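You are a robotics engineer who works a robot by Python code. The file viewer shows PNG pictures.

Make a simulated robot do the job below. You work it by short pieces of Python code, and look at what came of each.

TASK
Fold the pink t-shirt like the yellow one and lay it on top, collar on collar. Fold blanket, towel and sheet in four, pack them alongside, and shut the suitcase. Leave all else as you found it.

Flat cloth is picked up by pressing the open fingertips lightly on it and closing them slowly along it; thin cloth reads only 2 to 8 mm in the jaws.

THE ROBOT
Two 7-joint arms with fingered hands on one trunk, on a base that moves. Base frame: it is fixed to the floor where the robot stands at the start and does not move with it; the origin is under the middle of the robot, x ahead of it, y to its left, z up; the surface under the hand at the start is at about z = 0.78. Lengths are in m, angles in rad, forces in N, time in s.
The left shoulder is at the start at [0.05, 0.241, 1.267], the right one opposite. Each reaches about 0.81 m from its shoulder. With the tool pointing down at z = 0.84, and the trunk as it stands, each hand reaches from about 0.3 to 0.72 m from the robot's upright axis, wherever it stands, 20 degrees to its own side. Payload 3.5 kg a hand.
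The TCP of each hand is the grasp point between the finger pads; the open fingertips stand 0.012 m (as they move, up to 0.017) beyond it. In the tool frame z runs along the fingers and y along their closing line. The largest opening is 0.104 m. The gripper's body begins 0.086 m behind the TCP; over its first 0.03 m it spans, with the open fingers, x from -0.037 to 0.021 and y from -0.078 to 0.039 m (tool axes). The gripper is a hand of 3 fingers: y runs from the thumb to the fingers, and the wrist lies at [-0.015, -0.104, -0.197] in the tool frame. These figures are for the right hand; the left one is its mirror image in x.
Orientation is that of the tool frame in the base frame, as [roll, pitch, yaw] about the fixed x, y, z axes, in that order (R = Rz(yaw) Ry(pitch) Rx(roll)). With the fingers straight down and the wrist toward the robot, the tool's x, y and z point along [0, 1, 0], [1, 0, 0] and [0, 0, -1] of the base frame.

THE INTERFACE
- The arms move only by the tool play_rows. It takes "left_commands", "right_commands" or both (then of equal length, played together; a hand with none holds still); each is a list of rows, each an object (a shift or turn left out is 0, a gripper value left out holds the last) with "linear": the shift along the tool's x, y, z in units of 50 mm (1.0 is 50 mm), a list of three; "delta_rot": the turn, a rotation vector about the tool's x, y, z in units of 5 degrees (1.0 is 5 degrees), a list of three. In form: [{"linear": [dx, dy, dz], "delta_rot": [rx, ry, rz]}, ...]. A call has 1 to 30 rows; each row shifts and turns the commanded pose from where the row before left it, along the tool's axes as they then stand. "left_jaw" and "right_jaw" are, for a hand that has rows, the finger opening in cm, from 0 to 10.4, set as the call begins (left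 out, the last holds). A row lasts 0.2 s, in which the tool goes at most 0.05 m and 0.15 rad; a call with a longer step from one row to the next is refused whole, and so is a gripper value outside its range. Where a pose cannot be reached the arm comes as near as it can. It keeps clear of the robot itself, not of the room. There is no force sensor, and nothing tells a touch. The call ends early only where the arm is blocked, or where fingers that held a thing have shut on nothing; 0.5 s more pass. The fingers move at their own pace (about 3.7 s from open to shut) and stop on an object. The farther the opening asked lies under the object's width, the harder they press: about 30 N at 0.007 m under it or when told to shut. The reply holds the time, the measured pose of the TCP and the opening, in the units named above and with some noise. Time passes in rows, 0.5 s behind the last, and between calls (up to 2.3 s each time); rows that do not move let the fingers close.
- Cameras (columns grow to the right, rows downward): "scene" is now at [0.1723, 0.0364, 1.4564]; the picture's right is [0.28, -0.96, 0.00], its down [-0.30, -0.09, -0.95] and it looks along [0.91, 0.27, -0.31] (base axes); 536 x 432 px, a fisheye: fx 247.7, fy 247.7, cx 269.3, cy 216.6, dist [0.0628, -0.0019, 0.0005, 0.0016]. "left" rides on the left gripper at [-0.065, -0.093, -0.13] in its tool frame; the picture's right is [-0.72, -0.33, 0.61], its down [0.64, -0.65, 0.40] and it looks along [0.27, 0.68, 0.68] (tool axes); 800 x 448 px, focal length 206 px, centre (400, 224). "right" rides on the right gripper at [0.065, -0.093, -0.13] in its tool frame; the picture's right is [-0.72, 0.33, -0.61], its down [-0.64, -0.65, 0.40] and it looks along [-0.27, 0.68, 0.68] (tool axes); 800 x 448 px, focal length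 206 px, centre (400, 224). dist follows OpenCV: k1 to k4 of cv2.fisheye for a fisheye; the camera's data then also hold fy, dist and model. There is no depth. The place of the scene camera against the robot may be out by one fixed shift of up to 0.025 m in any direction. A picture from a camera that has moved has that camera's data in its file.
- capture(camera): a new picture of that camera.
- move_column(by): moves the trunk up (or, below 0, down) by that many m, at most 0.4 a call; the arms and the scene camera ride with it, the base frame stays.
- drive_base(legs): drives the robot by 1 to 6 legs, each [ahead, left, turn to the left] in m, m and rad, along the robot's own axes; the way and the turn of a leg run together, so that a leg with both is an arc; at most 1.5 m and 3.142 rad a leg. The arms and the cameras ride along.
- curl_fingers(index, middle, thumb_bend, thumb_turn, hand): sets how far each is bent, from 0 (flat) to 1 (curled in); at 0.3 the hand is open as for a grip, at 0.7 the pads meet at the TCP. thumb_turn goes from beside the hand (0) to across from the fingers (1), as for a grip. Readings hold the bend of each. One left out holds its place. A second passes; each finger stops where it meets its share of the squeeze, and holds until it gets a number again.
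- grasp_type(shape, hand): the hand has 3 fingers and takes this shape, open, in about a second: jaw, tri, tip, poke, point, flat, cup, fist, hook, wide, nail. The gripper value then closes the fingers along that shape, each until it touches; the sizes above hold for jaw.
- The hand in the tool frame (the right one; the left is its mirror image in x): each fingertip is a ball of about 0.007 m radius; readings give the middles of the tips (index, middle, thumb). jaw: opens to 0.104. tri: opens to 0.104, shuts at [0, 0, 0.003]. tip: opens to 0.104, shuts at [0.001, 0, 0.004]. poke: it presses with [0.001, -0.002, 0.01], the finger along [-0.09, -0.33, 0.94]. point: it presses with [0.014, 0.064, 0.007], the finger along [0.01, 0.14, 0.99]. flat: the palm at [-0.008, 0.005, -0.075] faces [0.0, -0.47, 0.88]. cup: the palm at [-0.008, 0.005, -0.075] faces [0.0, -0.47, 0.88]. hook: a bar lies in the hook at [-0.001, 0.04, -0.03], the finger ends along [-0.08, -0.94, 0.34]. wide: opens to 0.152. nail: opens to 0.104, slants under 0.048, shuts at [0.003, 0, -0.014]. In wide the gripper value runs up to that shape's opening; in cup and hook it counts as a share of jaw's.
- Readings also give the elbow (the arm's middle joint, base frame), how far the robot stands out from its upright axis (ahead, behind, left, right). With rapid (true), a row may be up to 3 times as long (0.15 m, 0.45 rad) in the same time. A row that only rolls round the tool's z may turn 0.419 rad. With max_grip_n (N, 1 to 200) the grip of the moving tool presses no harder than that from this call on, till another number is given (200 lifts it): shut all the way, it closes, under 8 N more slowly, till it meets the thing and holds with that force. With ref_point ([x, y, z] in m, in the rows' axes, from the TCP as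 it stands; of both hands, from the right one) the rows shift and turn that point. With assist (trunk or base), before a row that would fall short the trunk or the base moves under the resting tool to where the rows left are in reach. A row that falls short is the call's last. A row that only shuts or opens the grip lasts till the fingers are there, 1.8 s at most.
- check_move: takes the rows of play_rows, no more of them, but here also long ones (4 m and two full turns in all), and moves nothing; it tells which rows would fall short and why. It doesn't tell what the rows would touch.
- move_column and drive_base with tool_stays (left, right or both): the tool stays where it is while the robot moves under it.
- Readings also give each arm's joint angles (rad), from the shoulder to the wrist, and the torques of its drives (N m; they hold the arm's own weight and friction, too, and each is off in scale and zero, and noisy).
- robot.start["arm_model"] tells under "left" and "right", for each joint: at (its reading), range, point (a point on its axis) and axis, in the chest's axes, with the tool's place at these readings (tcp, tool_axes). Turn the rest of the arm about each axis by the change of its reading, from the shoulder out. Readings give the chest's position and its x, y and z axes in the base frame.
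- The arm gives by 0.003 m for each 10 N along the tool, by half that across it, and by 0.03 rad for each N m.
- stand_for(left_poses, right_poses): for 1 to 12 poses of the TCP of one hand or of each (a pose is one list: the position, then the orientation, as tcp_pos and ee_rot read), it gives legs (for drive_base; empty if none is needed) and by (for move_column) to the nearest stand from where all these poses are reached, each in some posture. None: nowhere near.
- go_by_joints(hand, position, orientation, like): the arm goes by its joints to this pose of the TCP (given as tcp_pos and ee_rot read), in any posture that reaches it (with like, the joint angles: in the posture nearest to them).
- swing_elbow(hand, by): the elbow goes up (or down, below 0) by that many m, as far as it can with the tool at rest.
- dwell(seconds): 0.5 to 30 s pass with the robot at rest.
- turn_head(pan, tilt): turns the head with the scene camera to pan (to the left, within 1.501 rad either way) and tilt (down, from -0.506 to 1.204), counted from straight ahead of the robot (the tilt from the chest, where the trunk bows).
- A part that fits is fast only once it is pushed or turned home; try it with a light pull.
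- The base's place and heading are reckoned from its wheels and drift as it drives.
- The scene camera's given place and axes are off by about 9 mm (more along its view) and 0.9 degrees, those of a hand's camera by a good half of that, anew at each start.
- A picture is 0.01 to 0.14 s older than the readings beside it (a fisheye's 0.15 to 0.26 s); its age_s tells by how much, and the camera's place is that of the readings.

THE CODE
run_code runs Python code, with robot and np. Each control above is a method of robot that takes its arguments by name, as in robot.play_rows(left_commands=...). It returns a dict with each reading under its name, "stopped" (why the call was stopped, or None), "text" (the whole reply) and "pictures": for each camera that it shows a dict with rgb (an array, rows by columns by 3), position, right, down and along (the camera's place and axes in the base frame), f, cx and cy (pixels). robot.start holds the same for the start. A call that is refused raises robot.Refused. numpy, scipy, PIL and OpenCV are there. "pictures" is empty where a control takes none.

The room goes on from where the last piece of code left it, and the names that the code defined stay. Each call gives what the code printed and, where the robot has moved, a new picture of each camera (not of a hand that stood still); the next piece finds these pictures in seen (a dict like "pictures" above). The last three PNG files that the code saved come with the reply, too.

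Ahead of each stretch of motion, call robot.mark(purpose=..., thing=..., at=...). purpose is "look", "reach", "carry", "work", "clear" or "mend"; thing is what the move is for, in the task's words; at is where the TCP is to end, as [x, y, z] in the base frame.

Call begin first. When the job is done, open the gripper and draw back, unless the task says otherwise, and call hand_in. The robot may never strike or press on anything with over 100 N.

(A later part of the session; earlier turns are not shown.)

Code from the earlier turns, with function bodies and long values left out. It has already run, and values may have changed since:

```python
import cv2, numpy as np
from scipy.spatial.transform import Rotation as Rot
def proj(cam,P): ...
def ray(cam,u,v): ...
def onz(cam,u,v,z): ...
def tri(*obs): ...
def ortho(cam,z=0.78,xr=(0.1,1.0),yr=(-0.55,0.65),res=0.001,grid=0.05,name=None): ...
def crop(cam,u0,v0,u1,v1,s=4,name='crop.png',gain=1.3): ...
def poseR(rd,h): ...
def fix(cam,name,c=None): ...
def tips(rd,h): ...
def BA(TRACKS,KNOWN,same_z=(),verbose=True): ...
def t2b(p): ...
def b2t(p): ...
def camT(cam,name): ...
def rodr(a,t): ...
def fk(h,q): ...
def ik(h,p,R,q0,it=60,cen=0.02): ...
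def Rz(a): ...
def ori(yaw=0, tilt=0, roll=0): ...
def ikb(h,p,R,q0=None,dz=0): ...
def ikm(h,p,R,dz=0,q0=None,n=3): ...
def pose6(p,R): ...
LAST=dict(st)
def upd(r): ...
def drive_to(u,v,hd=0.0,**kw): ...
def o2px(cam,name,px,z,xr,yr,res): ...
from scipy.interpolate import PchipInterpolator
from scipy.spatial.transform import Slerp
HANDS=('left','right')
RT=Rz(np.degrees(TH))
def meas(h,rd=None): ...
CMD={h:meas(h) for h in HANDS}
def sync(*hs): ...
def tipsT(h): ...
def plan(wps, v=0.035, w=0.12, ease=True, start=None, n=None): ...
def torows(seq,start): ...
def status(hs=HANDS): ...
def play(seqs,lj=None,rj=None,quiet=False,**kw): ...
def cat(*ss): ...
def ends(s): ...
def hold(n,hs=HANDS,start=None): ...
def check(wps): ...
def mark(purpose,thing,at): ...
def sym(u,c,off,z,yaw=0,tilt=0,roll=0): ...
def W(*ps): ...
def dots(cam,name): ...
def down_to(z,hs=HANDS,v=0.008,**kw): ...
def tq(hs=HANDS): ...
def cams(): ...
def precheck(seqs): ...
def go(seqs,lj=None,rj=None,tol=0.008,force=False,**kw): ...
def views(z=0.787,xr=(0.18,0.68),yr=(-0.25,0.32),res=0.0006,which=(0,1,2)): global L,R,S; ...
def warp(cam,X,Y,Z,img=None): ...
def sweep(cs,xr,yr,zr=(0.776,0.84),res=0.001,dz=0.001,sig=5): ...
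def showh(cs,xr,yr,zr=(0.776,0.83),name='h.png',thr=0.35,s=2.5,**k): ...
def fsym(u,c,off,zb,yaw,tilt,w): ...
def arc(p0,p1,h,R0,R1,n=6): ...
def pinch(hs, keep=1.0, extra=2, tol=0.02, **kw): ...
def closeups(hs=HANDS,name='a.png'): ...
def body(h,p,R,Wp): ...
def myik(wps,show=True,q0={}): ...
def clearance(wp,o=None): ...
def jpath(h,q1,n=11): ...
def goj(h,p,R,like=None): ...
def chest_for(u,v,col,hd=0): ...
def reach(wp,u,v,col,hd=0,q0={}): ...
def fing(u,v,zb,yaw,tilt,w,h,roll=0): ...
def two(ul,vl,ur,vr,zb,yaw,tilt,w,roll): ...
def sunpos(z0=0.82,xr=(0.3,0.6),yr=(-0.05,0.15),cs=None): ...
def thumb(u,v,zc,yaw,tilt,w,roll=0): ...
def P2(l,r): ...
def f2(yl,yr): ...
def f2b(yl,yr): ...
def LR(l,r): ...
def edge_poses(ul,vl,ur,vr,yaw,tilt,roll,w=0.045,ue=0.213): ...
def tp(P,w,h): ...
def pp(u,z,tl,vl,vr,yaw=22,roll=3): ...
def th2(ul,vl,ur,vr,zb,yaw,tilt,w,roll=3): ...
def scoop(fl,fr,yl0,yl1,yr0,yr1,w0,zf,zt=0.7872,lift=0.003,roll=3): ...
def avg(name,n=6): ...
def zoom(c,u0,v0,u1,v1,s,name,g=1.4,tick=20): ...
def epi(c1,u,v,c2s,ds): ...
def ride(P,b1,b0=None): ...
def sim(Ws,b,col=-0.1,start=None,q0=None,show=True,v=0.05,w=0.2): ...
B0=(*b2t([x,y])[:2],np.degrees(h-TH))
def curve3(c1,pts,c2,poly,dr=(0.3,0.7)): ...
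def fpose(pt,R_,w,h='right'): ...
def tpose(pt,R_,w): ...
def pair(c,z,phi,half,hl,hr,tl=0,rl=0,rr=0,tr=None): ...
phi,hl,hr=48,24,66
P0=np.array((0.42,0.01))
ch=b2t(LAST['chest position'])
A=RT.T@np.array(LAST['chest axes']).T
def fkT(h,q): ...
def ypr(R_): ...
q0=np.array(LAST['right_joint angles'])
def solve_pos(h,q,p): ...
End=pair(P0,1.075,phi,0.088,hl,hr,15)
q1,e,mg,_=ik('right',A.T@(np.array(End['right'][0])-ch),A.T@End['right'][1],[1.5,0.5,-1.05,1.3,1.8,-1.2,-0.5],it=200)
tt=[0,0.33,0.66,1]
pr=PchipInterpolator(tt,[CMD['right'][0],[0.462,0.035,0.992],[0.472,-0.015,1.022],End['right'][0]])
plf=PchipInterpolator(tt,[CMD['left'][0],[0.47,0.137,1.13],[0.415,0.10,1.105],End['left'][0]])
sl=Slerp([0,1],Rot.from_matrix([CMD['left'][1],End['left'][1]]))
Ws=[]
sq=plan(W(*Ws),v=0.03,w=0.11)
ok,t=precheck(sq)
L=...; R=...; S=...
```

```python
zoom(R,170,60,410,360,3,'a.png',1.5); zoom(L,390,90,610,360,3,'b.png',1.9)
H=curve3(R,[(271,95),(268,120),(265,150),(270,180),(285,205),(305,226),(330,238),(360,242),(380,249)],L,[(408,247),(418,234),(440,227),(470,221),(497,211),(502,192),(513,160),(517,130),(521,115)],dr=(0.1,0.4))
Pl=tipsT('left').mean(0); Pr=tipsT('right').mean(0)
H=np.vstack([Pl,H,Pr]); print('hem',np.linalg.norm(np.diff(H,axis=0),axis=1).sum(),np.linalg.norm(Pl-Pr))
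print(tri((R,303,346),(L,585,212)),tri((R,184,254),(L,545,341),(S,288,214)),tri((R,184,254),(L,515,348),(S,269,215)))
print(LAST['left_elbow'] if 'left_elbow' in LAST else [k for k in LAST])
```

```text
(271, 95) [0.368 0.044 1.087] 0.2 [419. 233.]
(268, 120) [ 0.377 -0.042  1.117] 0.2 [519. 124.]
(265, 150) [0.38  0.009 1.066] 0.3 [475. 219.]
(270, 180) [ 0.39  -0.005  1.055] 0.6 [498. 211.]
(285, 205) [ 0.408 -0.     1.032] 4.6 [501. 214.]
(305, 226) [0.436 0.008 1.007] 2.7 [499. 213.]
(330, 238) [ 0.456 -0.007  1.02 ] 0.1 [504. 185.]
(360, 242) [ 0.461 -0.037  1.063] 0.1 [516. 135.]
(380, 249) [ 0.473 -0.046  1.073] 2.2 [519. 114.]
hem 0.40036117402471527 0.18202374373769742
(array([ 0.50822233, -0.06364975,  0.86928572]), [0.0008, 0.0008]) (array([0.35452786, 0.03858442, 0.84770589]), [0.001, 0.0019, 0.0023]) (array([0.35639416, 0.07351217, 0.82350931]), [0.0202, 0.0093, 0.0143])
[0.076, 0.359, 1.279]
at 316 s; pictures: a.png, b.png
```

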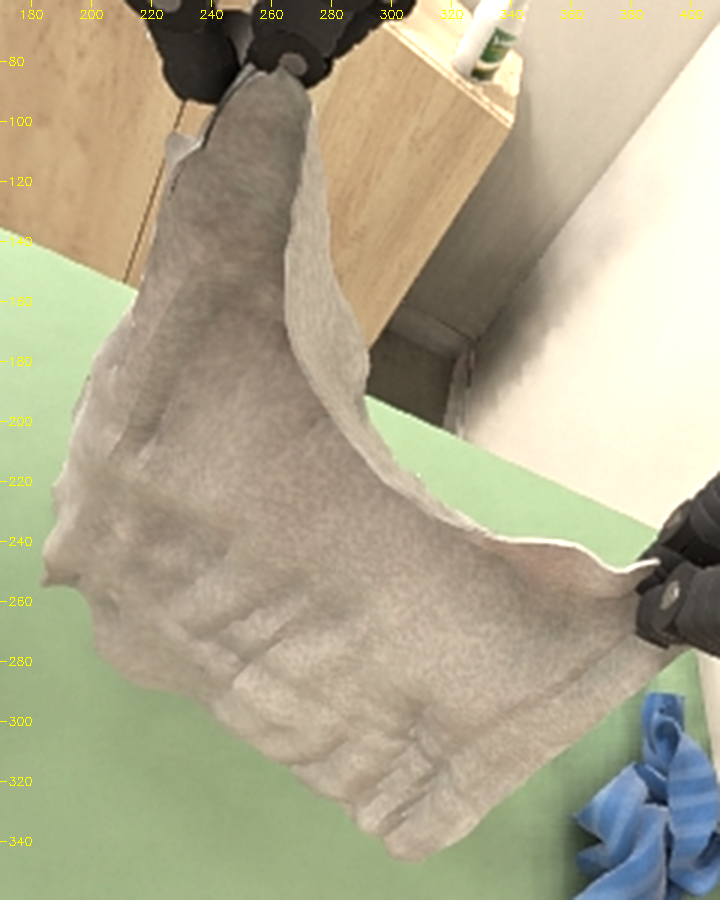

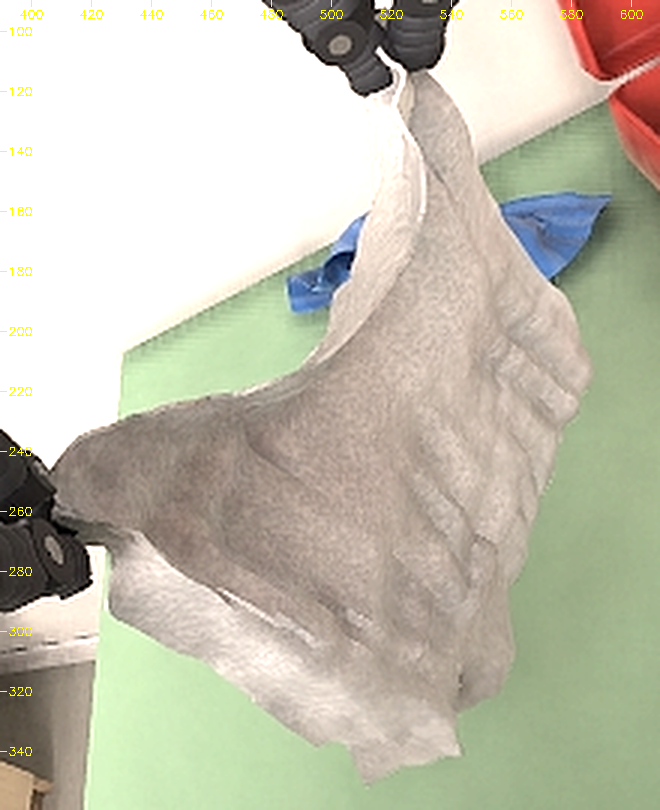

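```python
for phi2,hl2,hr2,rl2,P0n in ((-45,-48,-12,35,(0.46,0.14)),(-45,-48,0,35,(0.46,0.12)),(-35,-40,0,35,(0.45,0.12))):
    P0n=np.array(P0n); d2=np.array([np.cos(np.radians(phi2)),np.sin(np.radians(phi2))])
    Ws=[pair((0.445,0.07),1.075,5,0.091,-10,35,18,15,5),pair(P0n,1.06,phi2,0.096,hl2,hr2,15,rl2,12,tr=22),
        pair(P0n+0.01*d2,1.02,phi2,0.096,hl2,hr2,12,rl2,12,tr=18),pair(P0n+0.125*d2,0.90,phi2,0.096,hl2,hr2,5,rl2,8),pair(P0n+0.015*d2,0.803,phi2,0.096,hl2,hr2,0,rl2,3)]
    print(phi2,P0n); sim(Ws,B0,start=CMD); ok,t=precheck(plan(W(*Ws))); print(ok,t[:300] if not ok else '')
```

```text
-45 [0.46 0.14]
   l 34 50 56 59 56 53 49 46 45 42 38 36 34 34 34
   r 33 18 -- 22 39 46 49 49 43 37 34 34 34 34 35
   c  9 10 10  9  8  8  8  8  7  6  6  5  4  4  4
False right hand would fall short: row 8, 9, 10, 11, 12, 13, 24 (row 8: joint 5, 7 at its end (1 is at the shoulder); short by 0.015 m and 0.087 rad; another posture of the arm reaches the last pose; with assist the robot looks for a place from which the rows are in reach)
left fingertips at the last pose
-45 [0.46 0.12]
   l 34 50 56 60 56 51 47 46 44 39 33 35 34 34
   r 33 17 -- 23 40 40 42 41 34 34 34 34 34 36
   c 10 10 10  9  8  8  8  8  8  7  7  6  6  5
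False right hand would fall short: row 8, 9, 10, 11, 12, 22 (row 8: joint 5, 7 at its end (1 is at the shoulder); short by 0.02 m and 0.105 rad; another posture of the arm reaches the last pose; with assist the robot looks for a place from which the rows are in reach)
left fingertips at the last pose, as 
-35 [0.45 0.12]
   l 34 50 56 59 55 50 47 45 44 42 39 38 34 34
   r 33 19 -- 21 39 39 42 39 34 34 34 34 34 35
   c 10 10 10  9  8  9  9  8  7  7  6  5  5  4
False right hand would fall short: row 8, 9, 10, 11, 12, 22 (row 8: joint 5, 7 at its end (1 is at the shoulder); short by 0.018 m and 0.105 rad; another posture of the arm reaches the last pose; with assist the robot looks for a place from which the rows are in reach)
left fingertips at the last pose, as
at 316 s; pictures: scene
```

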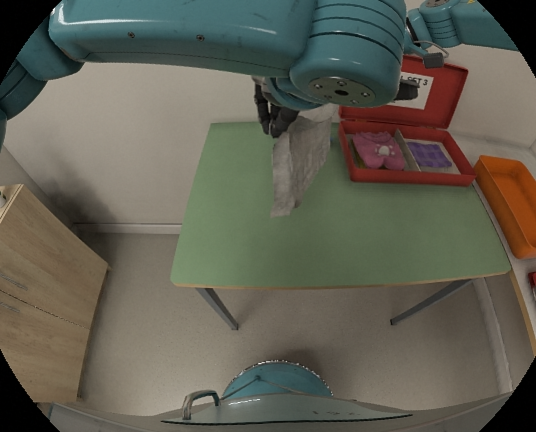

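```python
ch=b2t(LAST['chest position']); A=RT.T@np.array(LAST['chest axes']).T
q0=np.array(LAST['right_joint angles']); print('elbow',fkT('right',q0)[2][3].round(2)); PL=CMD['left'][0]
best=[]
for yw in (15,25,35,45):
  for tl in (15,25,35,45):
    for q3 in (-1.0,-1.4,-1.8,-2.1):
        p=np.array([0.485,-0.03,1.075]); R_=ori(yw,tl,0)
        q,e,mg,pts=ik('right',A.T@(p-ch),A.T@R_,[1.6,0.6,q3,1.6,0.5,-0.7,1.2],it=100)
        if e>1e-3 or q[5]>-0.25: continue
        J=jpath('right',q,15); D=np.linalg.norm(J-PL,axis=1); dev=np.linalg.norm(J-np.linspace(J[0],J[-1],15),axis=1).max()
        best.append((round(dev,3),round(D.max(),3),round(D.min(),3),yw,tl,q.round(2),round(mg,2),(J[7]-(J[0]+J[-1])/2).round(3)))
best.sort(key=lambda a:a[0])
for b_ in best[:14]: print(b_)
```

```text
elbow [ 0.18 -0.28  1.31]
(np.float64(0.044), np.float64(0.176), np.float64(0.159), 35, 35, array([ 1.98,  0.8 , -1.85,  1.85,  0.58, -0.43,  1.22]), np.float64(0.66), array([ 0.013,  0.042, -0.004]))
(np.float64(0.054), np.float64(0.176), np.float64(0.156), 35, 35, array([ 1.88,  0.81, -1.72,  1.85,  0.66, -0.48,  1.08]), np.float64(0.66), array([ 0.015,  0.052, -0.002]))
(np.float64(0.056), np.float64(0.176), np.float64(0.159), 25, 35, array([ 1.93,  0.76, -1.78,  1.93,  0.46, -0.72,  1.38]), np.float64(0.59), array([ 0.018,  0.052, -0.011]))
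(np.float64(0.056), np.float64(0.183), np.float64(0.164), 35, 25, array([ 2.16,  0.7 , -2.01,  1.75,  1.08, -0.44,  0.91]), np.float64(0.56), array([0.034, 0.036, 0.028]))
(np.float64(0.062), np.float64(0.179), np.float64(0.164), 25, 25, array([ 2.08,  0.69, -1.87,  1.82,  0.85, -0.71,  1.17]), np.float64(0.69), array([0.035, 0.047, 0.019]))
(np.float64(0.063), np.float64(0.176), np.float64(0.144), 35, 45, array([ 1.76,  0.86, -1.68,  1.9 ,  0.13, -0.44,  1.48]), np.float64(0.61), array([-0.003,  0.051, -0.036]))
(np.float64(0.064), np.float64(0.184), np.float64(0.164), 35, 25, array([ 2.03,  0.73, -1.83,  1.75,  1.09, -0.54,  0.8 ]), np.float64(0.74), array([0.038, 0.044, 0.028]))
(np.float64(0.067), np.float64(0.176), np.float64(0.162), 15, 35, array([ 1.91,  0.69, -1.75,  1.96,  0.41, -0.99,  1.49]), np.float64(0.55), array([ 0.026,  0.061, -0.014]))
(np.float64(0.067), np.float64(0.176), np.float64(0.155), 25, 35, array([ 1.82,  0.78, -1.63,  1.93,  0.49, -0.76,  1.26]), np.float64(0.59), array([ 0.017,  0.064, -0.01 ]))
(np.float64(0.07), np.float64(0.177), np.float64(0.164), 25, 25, array([ 1.95,  0.71, -1.71,  1.82,  0.85, -0.78,  1.07]), np.float64(0.69), array([0.037, 0.057, 0.018]))
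(np.float64(0.07), np.float64(0.176), np.float64(0.15), 25, 45, array([ 1.77,  0.81, -1.7 ,  1.99,  0.08, -0.74,  1.57]), np.float64(0.53), array([ 0.005,  0.056, -0.041]))
(np.float64(0.07), np.float64(0.176), np.float64(0.15), 35, 35, array([ 1.73,  0.82, -1.52,  1.85,  0.73, -0.55,  0.9 ]), np.float64(0.66), array([0.015, 0.068, 0.001]))
(np.float64(0.07), np.float64(0.176), np.float64(0.158), 45, 35, array([ 1.74,  0.83, -1.54,  1.74,  1.25, -0.37,  0.35]), np.float64(0.78), array([0.029, 0.059, 0.021]))
(np.float64(0.071), np.float64(0.18), np.float64(0.164), 15, 25, array([ 2.03,  0.64, -1.8 ,  1.86,  0.74, -0.95,  1.34]), np.float64(0.66), array([0.04 , 0.057, 0.015]))
at 316 s; pictures: none, as the robot has not moved
```

```python
ql=np.array(LAST['left_joint angles']); Lp=fkT('left',ql); BL=body('left',*Lp)
for p,yw,tl in (([0.485,-0.03,1.075],25,35),([0.50,-0.035,1.075],35,35),([0.505,-0.02,1.075],32,30)):
    p=np.array(p); R_=ori(yw,tl,0)
    q,e,mg,pts=ik('right',A.T@(p-ch),A.T@R_,[1.9,0.76,-1.75,1.85,0.6,-0.55,1.2],it=100); cl=[];D=[]
    for t in np.linspace(0,1,9):
        F_=fkT('right',q0+(q-q0)*t); B_=body('right',*F_); cl.append((np.linalg.norm(BL[:,None,:3]-B_[None,:,:3],axis=2)-BL[:,None,3]-B_[None,:,3]).min()); D.append(np.linalg.norm(F_[0]-PL))
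    print(q.round(2),np.round(cl,3),np.round(D,3))
    phi2,hl2,hr2,rl2,P0n=-45,-48,-8,35,np.array((0.46,0.13)); d2=np.array([np.cos(np.radians(phi2)),np.sin(np.radians(phi2))])
    Ws=[pair((0.45,0.07),1.075,5,0.091,-10,18,18,15,5,tr=28),pair(P0n,1.06,phi2,0.096,hl2,hr2,15,rl2,12,tr=22),
        pair(P0n+0.01*d2,1.02,phi2,0.096,hl2,hr2,12,rl2,12,tr=18),pair(P0n+0.125*d2,0.90,phi2,0.096,hl2,hr2,5,rl2,8),pair(P0n+0.015*d2,0.803,phi2,0.096,hl2,hr2,0,rl2,3)]
    sim(Ws,B0,start=LR(CMD['left'],(p,R_)),q0={'right':q})
```

```text
[ 1.86  0.77 -1.69  1.93  0.48 -0.74  1.31] [0.104 0.089 0.079 0.071 0.065 0.059 0.051 0.041 0.029] [0.176 0.165 0.159 0.157 0.156 0.157 0.157 0.159 0.164]
   l 34 50 58 60 56 51 47 46 44 40 36 35 34 34
   r 56 54 51 45 42 44 42 52 64 79 81 79 73 61
   c  2  3  6  6  7  8  9  8  7  7  6  5  5  4
[ 1.94  0.79 -1.8   1.78  0.67 -0.41  1.1 ] [0.104 0.094 0.086 0.079 0.074 0.069 0.064 0.058 0.051] [0.176 0.167 0.164 0.164 0.166 0.169 0.172 0.176 0.179]
   l 34 50 58 60 56 51 47 46 44 40 36 35 34 34
   r 64 57 51 45 41 44 43 53 64 79 79 77 73 61
   c  4  4  6  6  7  9  9  8  7  7  6  5  5  4
[ 2.01  0.69 -1.85  1.73  0.81 -0.51  1.07] [0.104 0.093 0.084 0.078 0.073 0.069 0.063 0.056 0.047] [0.176 0.169 0.169 0.172 0.176 0.179 0.18  0.178 0.175]
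   l 34 50 58 60 56 51 47 46 44 40 36 35 34 34
   r 68 60 52 44 41 44 44 53 64 78 76 73 71 60
   c  2  3  6  6  7  9  9  8  7  7  6  5  5  4
at 316 s; pictures: none, as the robot has not moved
```

```python
mark('mend','towel',[0.50,-0.035,1.075])
goj('right',[0.50,-0.035,1.075],ori(33,35,0),like=[1.92,0.79,-1.77,1.8,0.65,-0.47,1.13])
print(LAST['right_fingertips'])
Ws=[pair((0.455,0.07),1.075,5,0.091,-10,18,18,15,5,tr=28),pair(P0n,1.065,phi2,0.097,hl2,hr2,15,rl2,12,tr=22)]
mark('work','towel',Ws[-1]['right'][0])
go(plan(W(*Ws),v=0.025,w=0.10),tol=0.012); print(LAST['right_fingertips'],LAST['left_fingertips'],LAST['right_joint angles'])
for i in range(2): S,L,R=avg('scene',3),avg('left',2),avg('right',2)
zoom(S,160,40,360,240,4,'a.png',1.3,20);
```

```text
right p [ 0.4999 -0.0355  1.0757] err mm [-0.1 -0.5  0.7] rot err deg [-0.   0.1 -0. ] w 0.0 tips z [1.074  1.072  1.0701] bend [0.71, 0.71, 0.7, 1.0]
[1.85, 0.794, -1.693, 1.796, 0.665, -0.492, 1.061]
[[0.005, 0.0024, 0.0038], [-0.0109, 0.0018, 0.0058], [-0.0013, -0.006, 0.0027]]
t 322.0 rows 15
  left p [0.5287 0.1982 1.0649] err mm [ 0.1 -0.3 -0.1] rot err deg [ 0.2  0.1 -0.2] w 0.0 tips z [1.06   1.0674 1.0608] bend [0.69, 0.72, 0.7, 1.0]
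  right p [0.3911 0.0619 1.064 ] err mm [-0.3  0.5 -1. ] rot err deg [ 0.3 -0.2  0.3] w 0.0 tips z [1.0633 1.0573 1.0588] bend [0.7, 0.71, 0.7, 1.0]
[[0.0046, 0.0026, 0.0029], [-0.0109, 0.0018, 0.0058], [-0.0009, -0.0054, 0.0033]] [[-0.0042, 0.0032, 0.0043], [0.0092, -0.0018, 0.0027], [0.002, -0.0097, 0.0034]] [1.857, 0.332, -1.576, 2.042, 0.644, -1.634, 1.861]
at 323 s; pictures: scene, right, left, a.png
```

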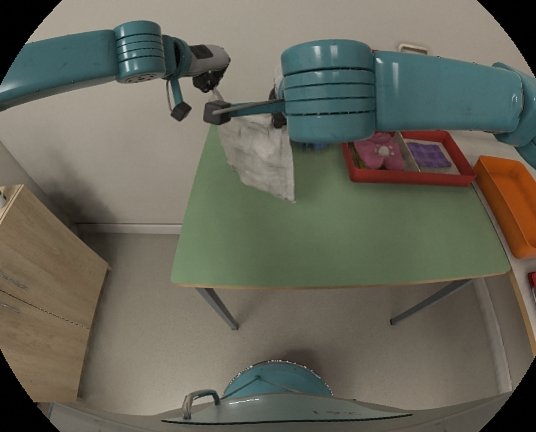

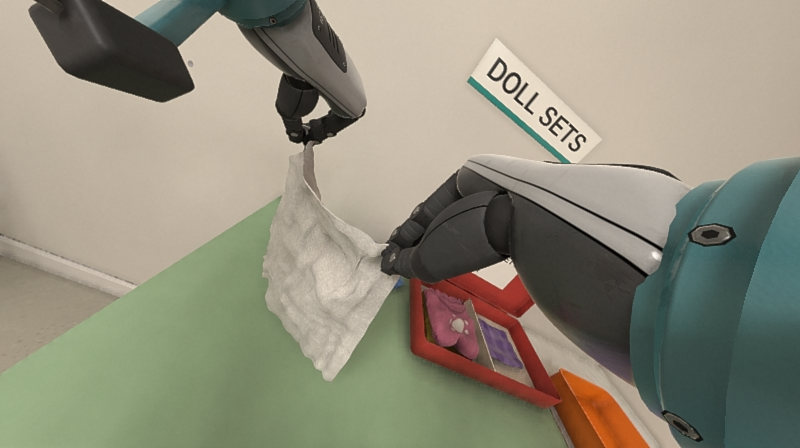

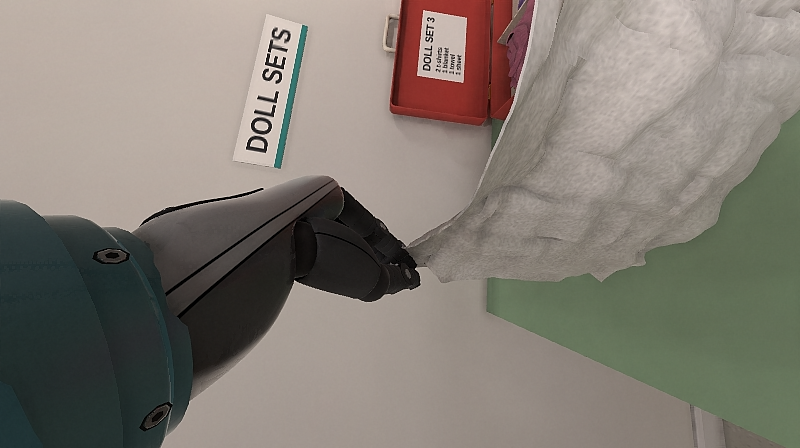

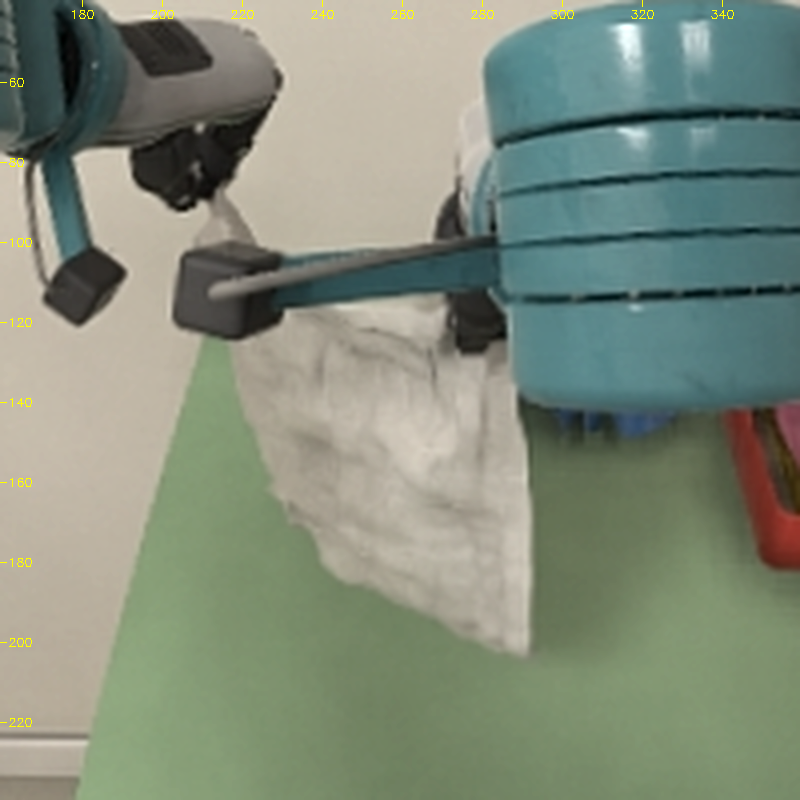

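```python
S,L,R=cams()
zoom(R,240,110,420,400,3,'a.png',1.3); zoom(L,390,150,700,310,3,'b.png',1.6)
print('BR',tri((R,329,381),(S,292,204)),'BL',tri((R,263,275),(L,603,281),(S,228,163)))
print('top',tri((R,321,203),(L,481,185)) , tipsT('left').mean(0).round(3),tipsT('right').mean(0).round(3))
curve3(R,[(305,160),(305,180),(320,202),(340,220),(360,233)],L,[(412,243),(440,225),(470,205),(487,165),(505,120),(523,75),(533,0),(535,-60)],dr=(0.1,0.4));
```

```text
BR (array([0.39403666, 0.02684604, 0.83819301]), [0.0037, 0.0037]) BL (array([0.53774478, 0.19228607, 0.82130926]), [0.0186, 0.0093, 0.0096])
top (array([0.474206  , 0.14143753, 1.02782211]), [0.0025, 0.0025]) [0.53  0.203 1.063] [0.392 0.06  1.06 ]
(305, 160) [0.474 0.174 1.061] 0.3 [435. 229.]
(305, 180) [0.458 0.163 1.049] 0.2 [468. 206.]
(320, 202) [0.427 0.136 1.053] 0.0 [502. 128.]
(340, 220) [0.439 0.114 1.039] 0.2 [511. 106.]
(360, 233) [0.496 0.083 1.   ] 0.1 [500. 132.]
at 323 s; pictures: a.png, b.png
```

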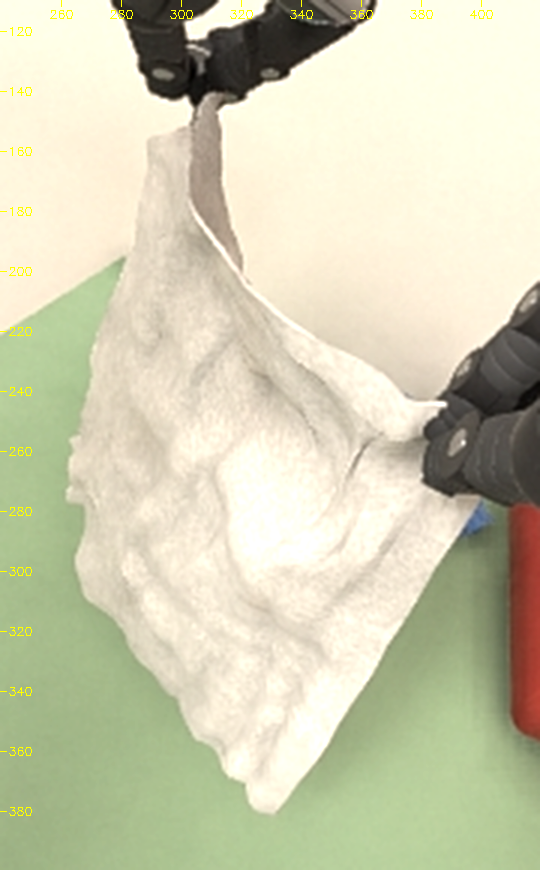

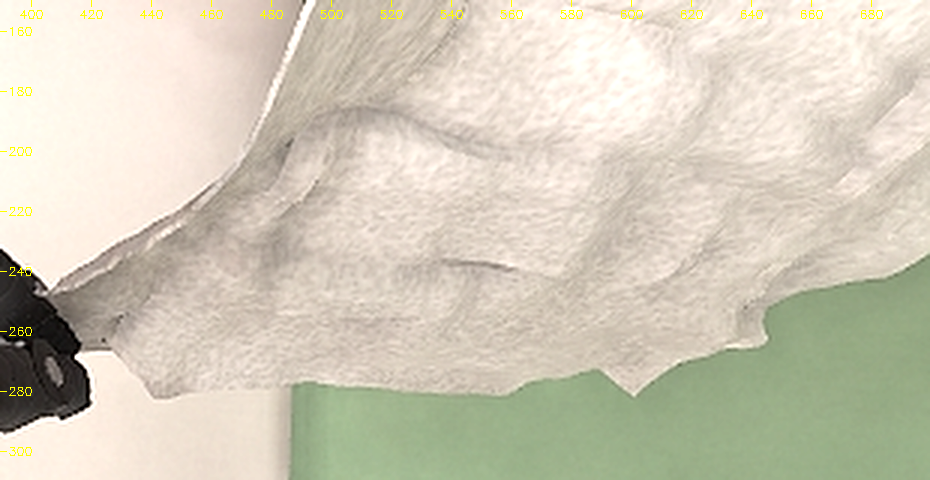

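```python
Ws=[pair(P0n+0.004*d2,1.028,phi2,0.101,hl2,hr2,14,rl2,12,tr=20),pair(P0n+0.04*d2,1.0,phi2,0.102,hl2,hr2,12,rl2,12,tr=17),
    pair(P0n+0.09*d2,0.955,phi2,0.102,hl2,hr2,9,rl2,10,tr=13),pair(P0n+0.145*d2,0.895,phi2,0.102,hl2,hr2,6,rl2,8,tr=9)]
go(plan(W(*Ws),v=0.02,w=0.10),tol=0.012); print(LAST['right_fingertips'],LAST['left_fingertips'])
views(z=0.784,xr=(0.3,0.7),yr=(-0.12,0.3),res=0.0006)
```

```text
t 328.2 rows 14
  left p [0.6327 0.1001 0.8936] err mm [-2.   0.5 -1.4] rot err deg [ 0.3 -0.   0.1] w 0.0 tips z [0.888  0.8965 0.891 ] bend [0.69, 0.72, 0.7, 1.0]
  right p [ 0.4906 -0.0437  0.8939] err mm [ 0.2  1.  -1.1] rot err deg [ 0.1 -0.3 -0.2] w 0.0 tips z [0.8921 0.887  0.8897] bend [0.7, 0.71, 0.7, 1.0]
[[0.0046, 0.0026, 0.0029], [-0.0109, 0.0018, 0.0058], [-0.0009, -0.0054, 0.0033]] [[-0.0042, 0.0032, 0.0043], [0.0092, -0.0018, 0.0027], [0.002, -0.0097, 0.0034]]
at 328 s; pictures: scene, right, left, a.png, b.png, c.png
```

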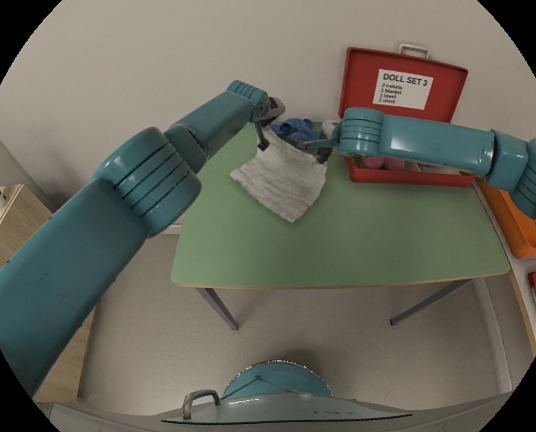

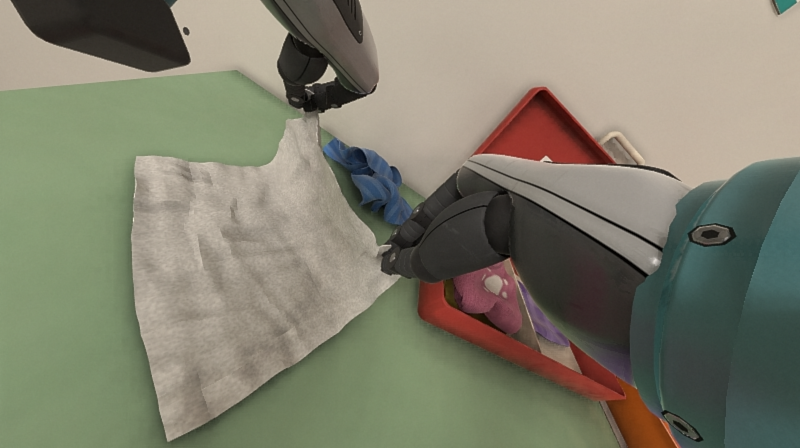

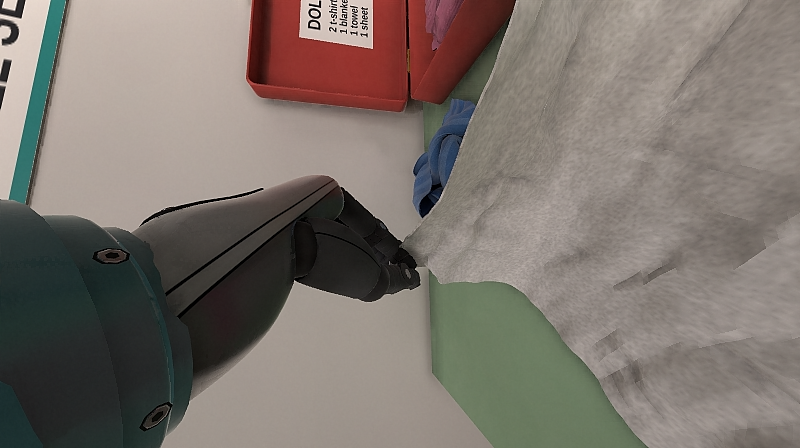

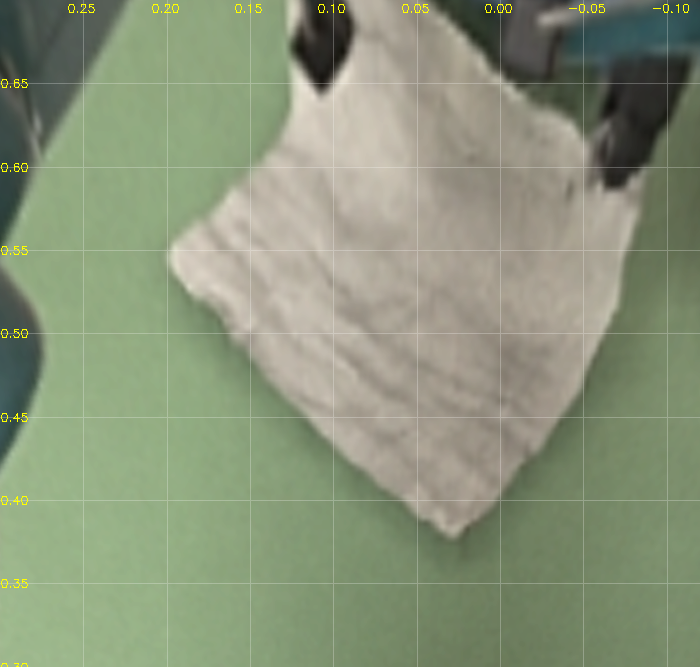

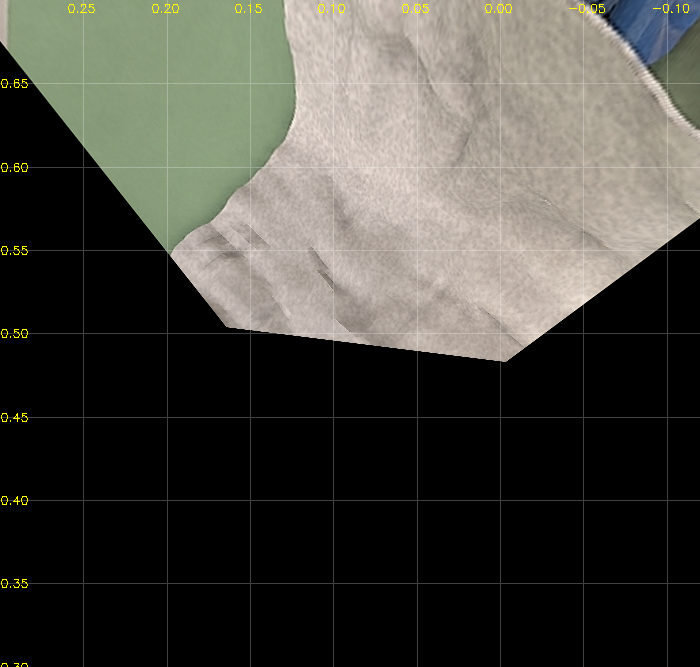

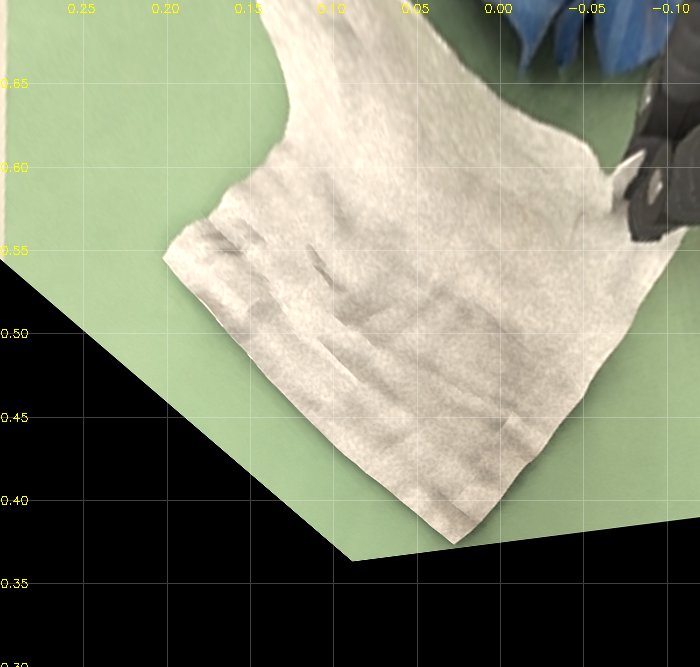

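```python
nL=np.array([0.707,0.707]); BL_=np.array([0.545,0.202]); BR_=np.array([0.374,0.027])
pL=BL_+0.014*d2-0.013*nL; pR=BR_+0.02*d2+0.02*nL
def LRp(s,z,tl,rl,rr): return LR(([*(pL+s*d2),z],ori(-48,tl,rl)),([*(pR+s*d2),z],ori(-10,tl,rr)))
Ws=[LRp(0.10,0.882,5,34,7),LRp(0.052,0.848,2,30,5),LRp(0.0,0.803,-2,26,3)]
sim(Ws,B0,start=CMD)
go(plan(W(*Ws),v=0.018,w=0.10),tol=0.012); print(LAST['right_fingertips'],LAST['left_fingertips'])
views(z=0.786,xr=(0.3,0.7),yr=(-0.12,0.3),res=0.0006,which=(0,2))
```

```text
l -- -- -- --
   r 81 77 73 68
   c  8  8  7  7
t 331.4 rows 11
  left p [0.545  0.1836 0.8029] err mm [-0.7  0.7 -0.1] rot err deg [-0.1  0.2  0.1] w 0.0 tips z [0.7971 0.8045 0.8011] bend [0.69, 0.72, 0.7, 1.0]
  right p [0.403  0.0281 0.8026] err mm [ 0.7  1.1 -0.4] rot err deg [ 0.3 -0.2  0. ] w 0.0 tips z [0.7999 0.7961 0.7994] bend [0.7, 0.71, 0.7, 1.0]
[[0.0046, 0.0026, 0.0029], [-0.0109, 0.0018, 0.0058], [-0.0009, -0.0054, 0.0033]] [[-0.0042, 0.0032, 0.0043], [0.0092, -0.0018, 0.0027], [0.002, -0.0097, 0.0034]]
at 331 s; pictures: scene, right, left, a.png, c.png
```

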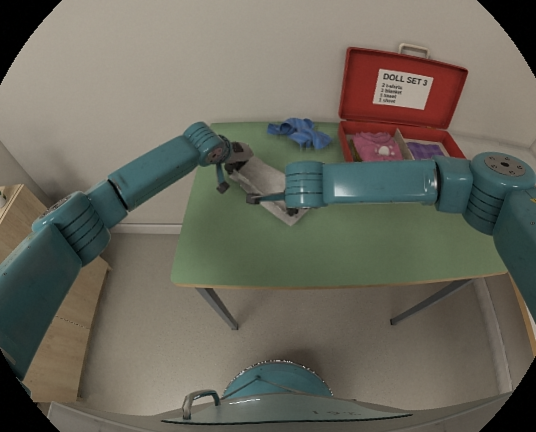

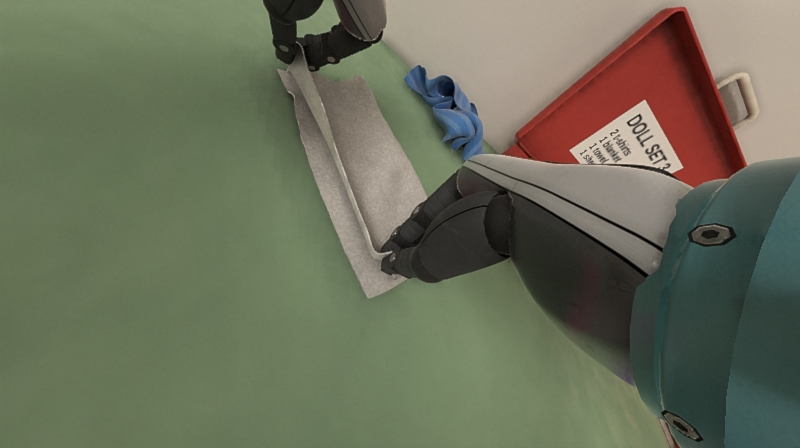

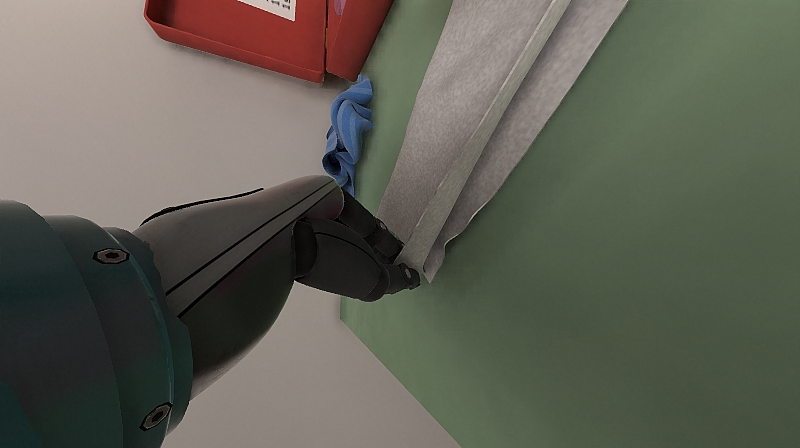

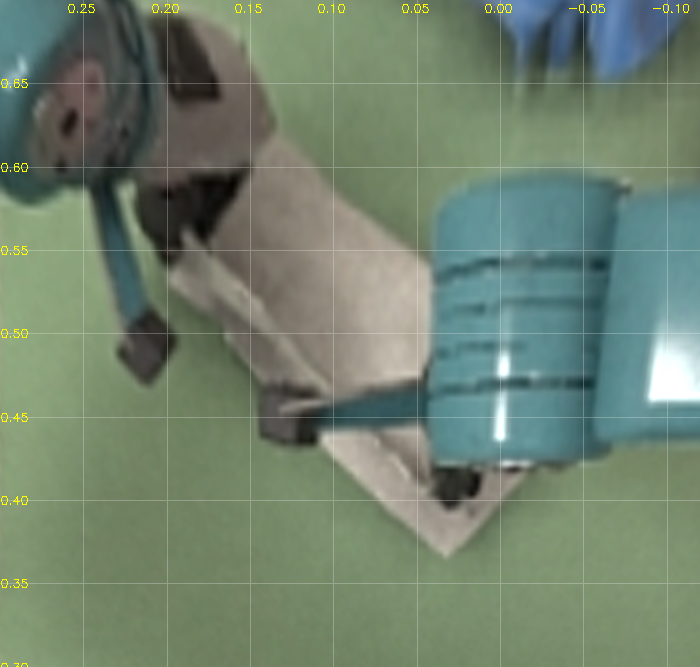

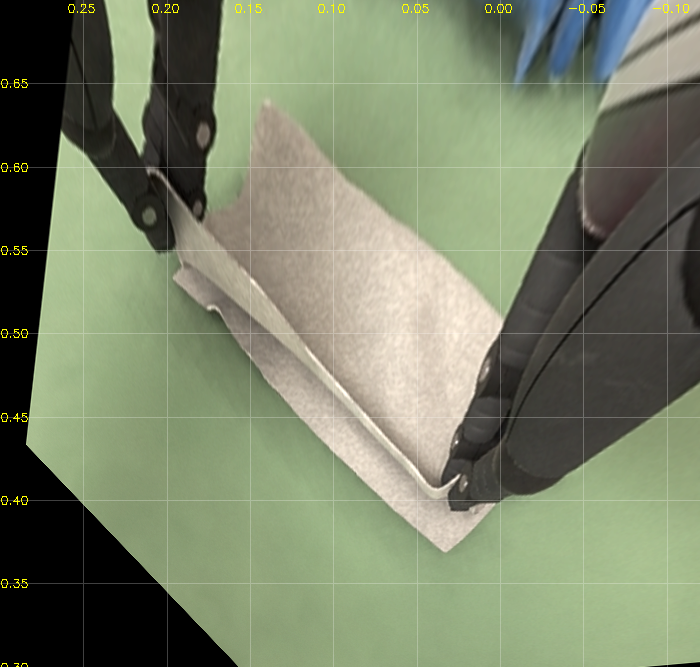

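```python
fl=tipsT('left')[:2].mean(0); fr=tipsT('right')[:2].mean(0); print(fl,fr)
seq={h:[] for h in HANDS}
for i in range(1,10):
    w=min(0.04,0.0056*i); g=max(0,(i-3)/6); k=min(1,i/5)
    seq['left'].append(fing(*(fl[:2]-0.020*g*d2),fl[2]-0.007-0.005*k,-48,-2-7*k,w,'left',26-18*k))
    seq['right'].append(fing(*(fr[:2]-0.028*g*d2-0.004*g*nL),fr[2]-0.007-0.003*k,-10-12*k,-2-7*k,w,'right',3))
e=ends(seq); up=LR((e['left'][0]+[0,0.005,0.06],ori(-42,-2,0)),(e['right'][0]+[0.005,0,0.06],ori(-10,-2,0)))
mark('clear','towel',up['right'][0])
go(cat(seq,plan(W(up),start=e,v=0.022)),lj=4.5,rj=4.5,tol=0.012)
views(z=0.786,xr=(0.3,0.7),yr=(-0.12,0.3),res=0.0006,which=(1,2))
```

```text
[0.54824002 0.18564934 0.80081287] [0.40454156 0.02488546 0.79800751]
t 334.7 rows 14
  left p [0.5141 0.2226 0.8631] err mm [ 0.1  0.8 -0.6] rot err deg [-0.1  0.1 -0.3] w 0.0443 tips z [0.8581 0.859  0.861 ] bend [0.53, 0.53, 0.53, 1.0]
  right p [0.3639 0.0548 0.8632] err mm [ 0.   0.7 -0.3] rot err deg [-0.  -0.2 -0.2] w 0.0428 tips z [0.8583 0.8582 0.8612] bend [0.52, 0.52, 0.53, 1.0]
at 335 s; pictures: scene, right, left, b.png, c.png
```

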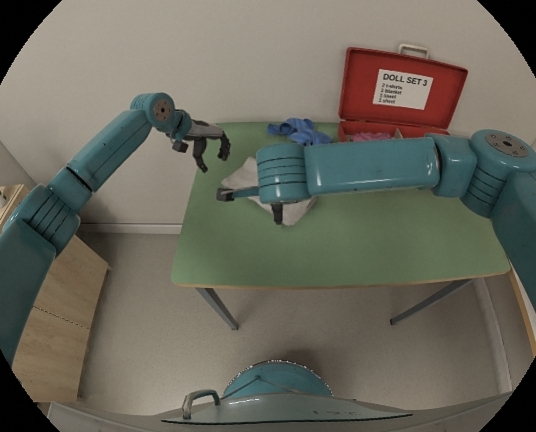

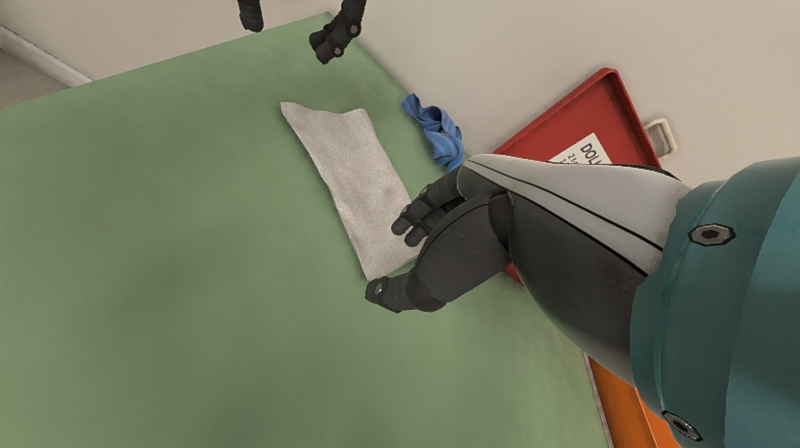

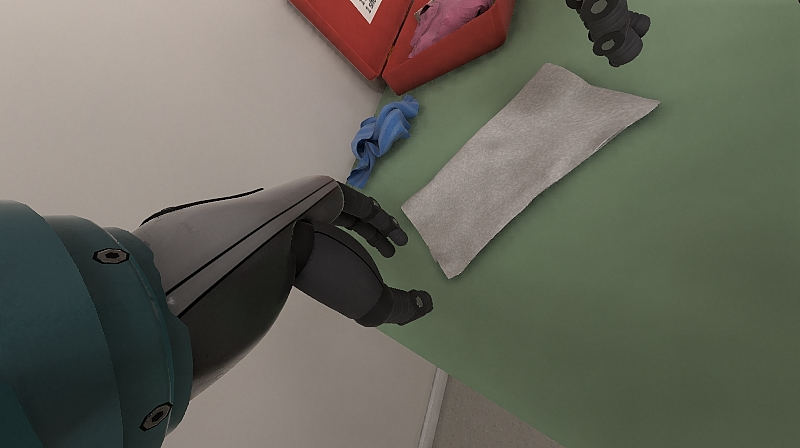

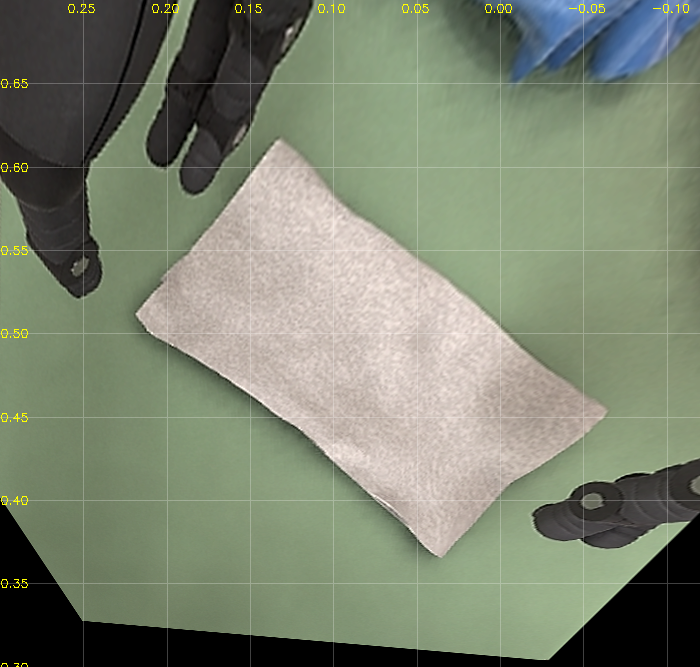

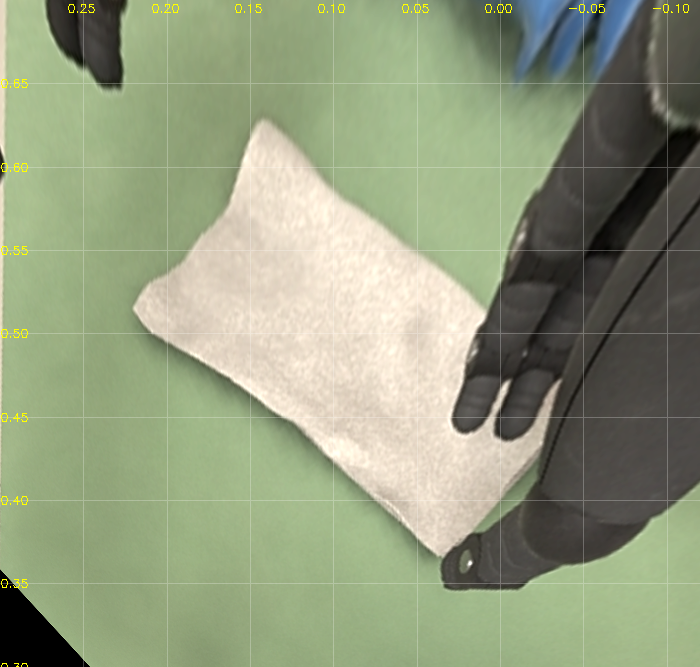

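```python
S,L,R=avg('scene',3),avg('left',4),avg('right',4)
print('crease ends',tri((L,401,209),(R,364,108)))
ortho(L,z=0.795,xr=(0.33,0.66),yr=(-0.1,0.25),res=0.0004,name='a.png',grid=0.02)
zoom(L,390,50,680,290,4,'b.png',1.7)
hd=49; m0=np.array([0.441,0.122]); dd=np.array([np.sin(np.radians(hd)),-np.cos(np.radians(hd))])
def mid(z,a,b,yl,yr,rl,rr,tl=0,tr=0): return LR(([*(m0+a*dd),z],ori(hd-yl,tl,-rl)),([*(m0+b*dd),z],ori(hd+yr,tr,rr)))
for cfg in ((20,18,5,14),(22,20,5,10),(18,16,8,16),(24,22,3,6),(16,14,10,20)):
    Ws=[LR(([0.45,0.19,0.87],ori(-5,0,-5)),([0.45,0.02,0.87],ori(30,0,8))),mid(0.83,0.018,0.110,*cfg),mid(0.792,0.021,0.107,*cfg)]
    ok,t=precheck(plan(W(*Ws))); o,s,cl=sim(Ws,B0,start=CMD,show=False); print(cfg,ok,np.round(cl[-3:],3),[round(o[h][-1][2],2) for h in HANDS],t[:200] if not ok else '')
```

```text
crease ends (array([0.59891219, 0.14305548, 0.80272831]), [0.0016, 0.0016])
(20, 18, 5, 14) False [0.041 0.033 0.027] [np.float64(0.5), np.float64(0.42)] right hand would fall short: row 12, 13, 14, 15 (row 12: the arm is stretched; short by 0.016 m and 0.105 rad; the last pose is in reach with the trunk moved by -0.2 m; with assist the robot looks for
(22, 20, 5, 10) False [0.039 0.031 0.024] [np.float64(0.51), np.float64(0.02)] right hand would fall short: row 13, 14, 15, 16 (row 13: the arm is stretched; short by 0.013 m and 0.105 rad; the last pose is in reach with the trunk moved by -0.2 m; with assist the robot looks for
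(18, 16, 8, 16) False [0.044 0.037 0.031] [np.float64(0.51), np.float64(0.41)] right hand would fall short: row 12, 13, 14, 15 (row 12: the arm is stretched; short by 0.017 m and 0.105 rad; the last pose is in reach with the trunk moved by -0.2 m; with assist the robot looks for
(24, 22, 3, 6) False [0.032 0.025 0.018] [np.float64(0.51), np.float64(0.38)] right hand would fall short: row 13, 14, 15 (row 13: the arm is stretched; short by 0.012 m and 0.087 rad; the last pose is in reach with the trunk moved by -0.2 m; with assist the robot looks for a p
(16, 14, 10, 20) False [0.048 0.043 0.036] [np.float64(0.51), np.float64(0.32)] right hand would fall short: row 11, 12, 13, 14, 15 (row 11: the arm is stretched; short by 0.005 m and 0.017 rad; the last pose is in reach with the trunk moved by -0.2 m; with assist the robot looks
at 335 s; pictures: scene, a.png, b.png
```

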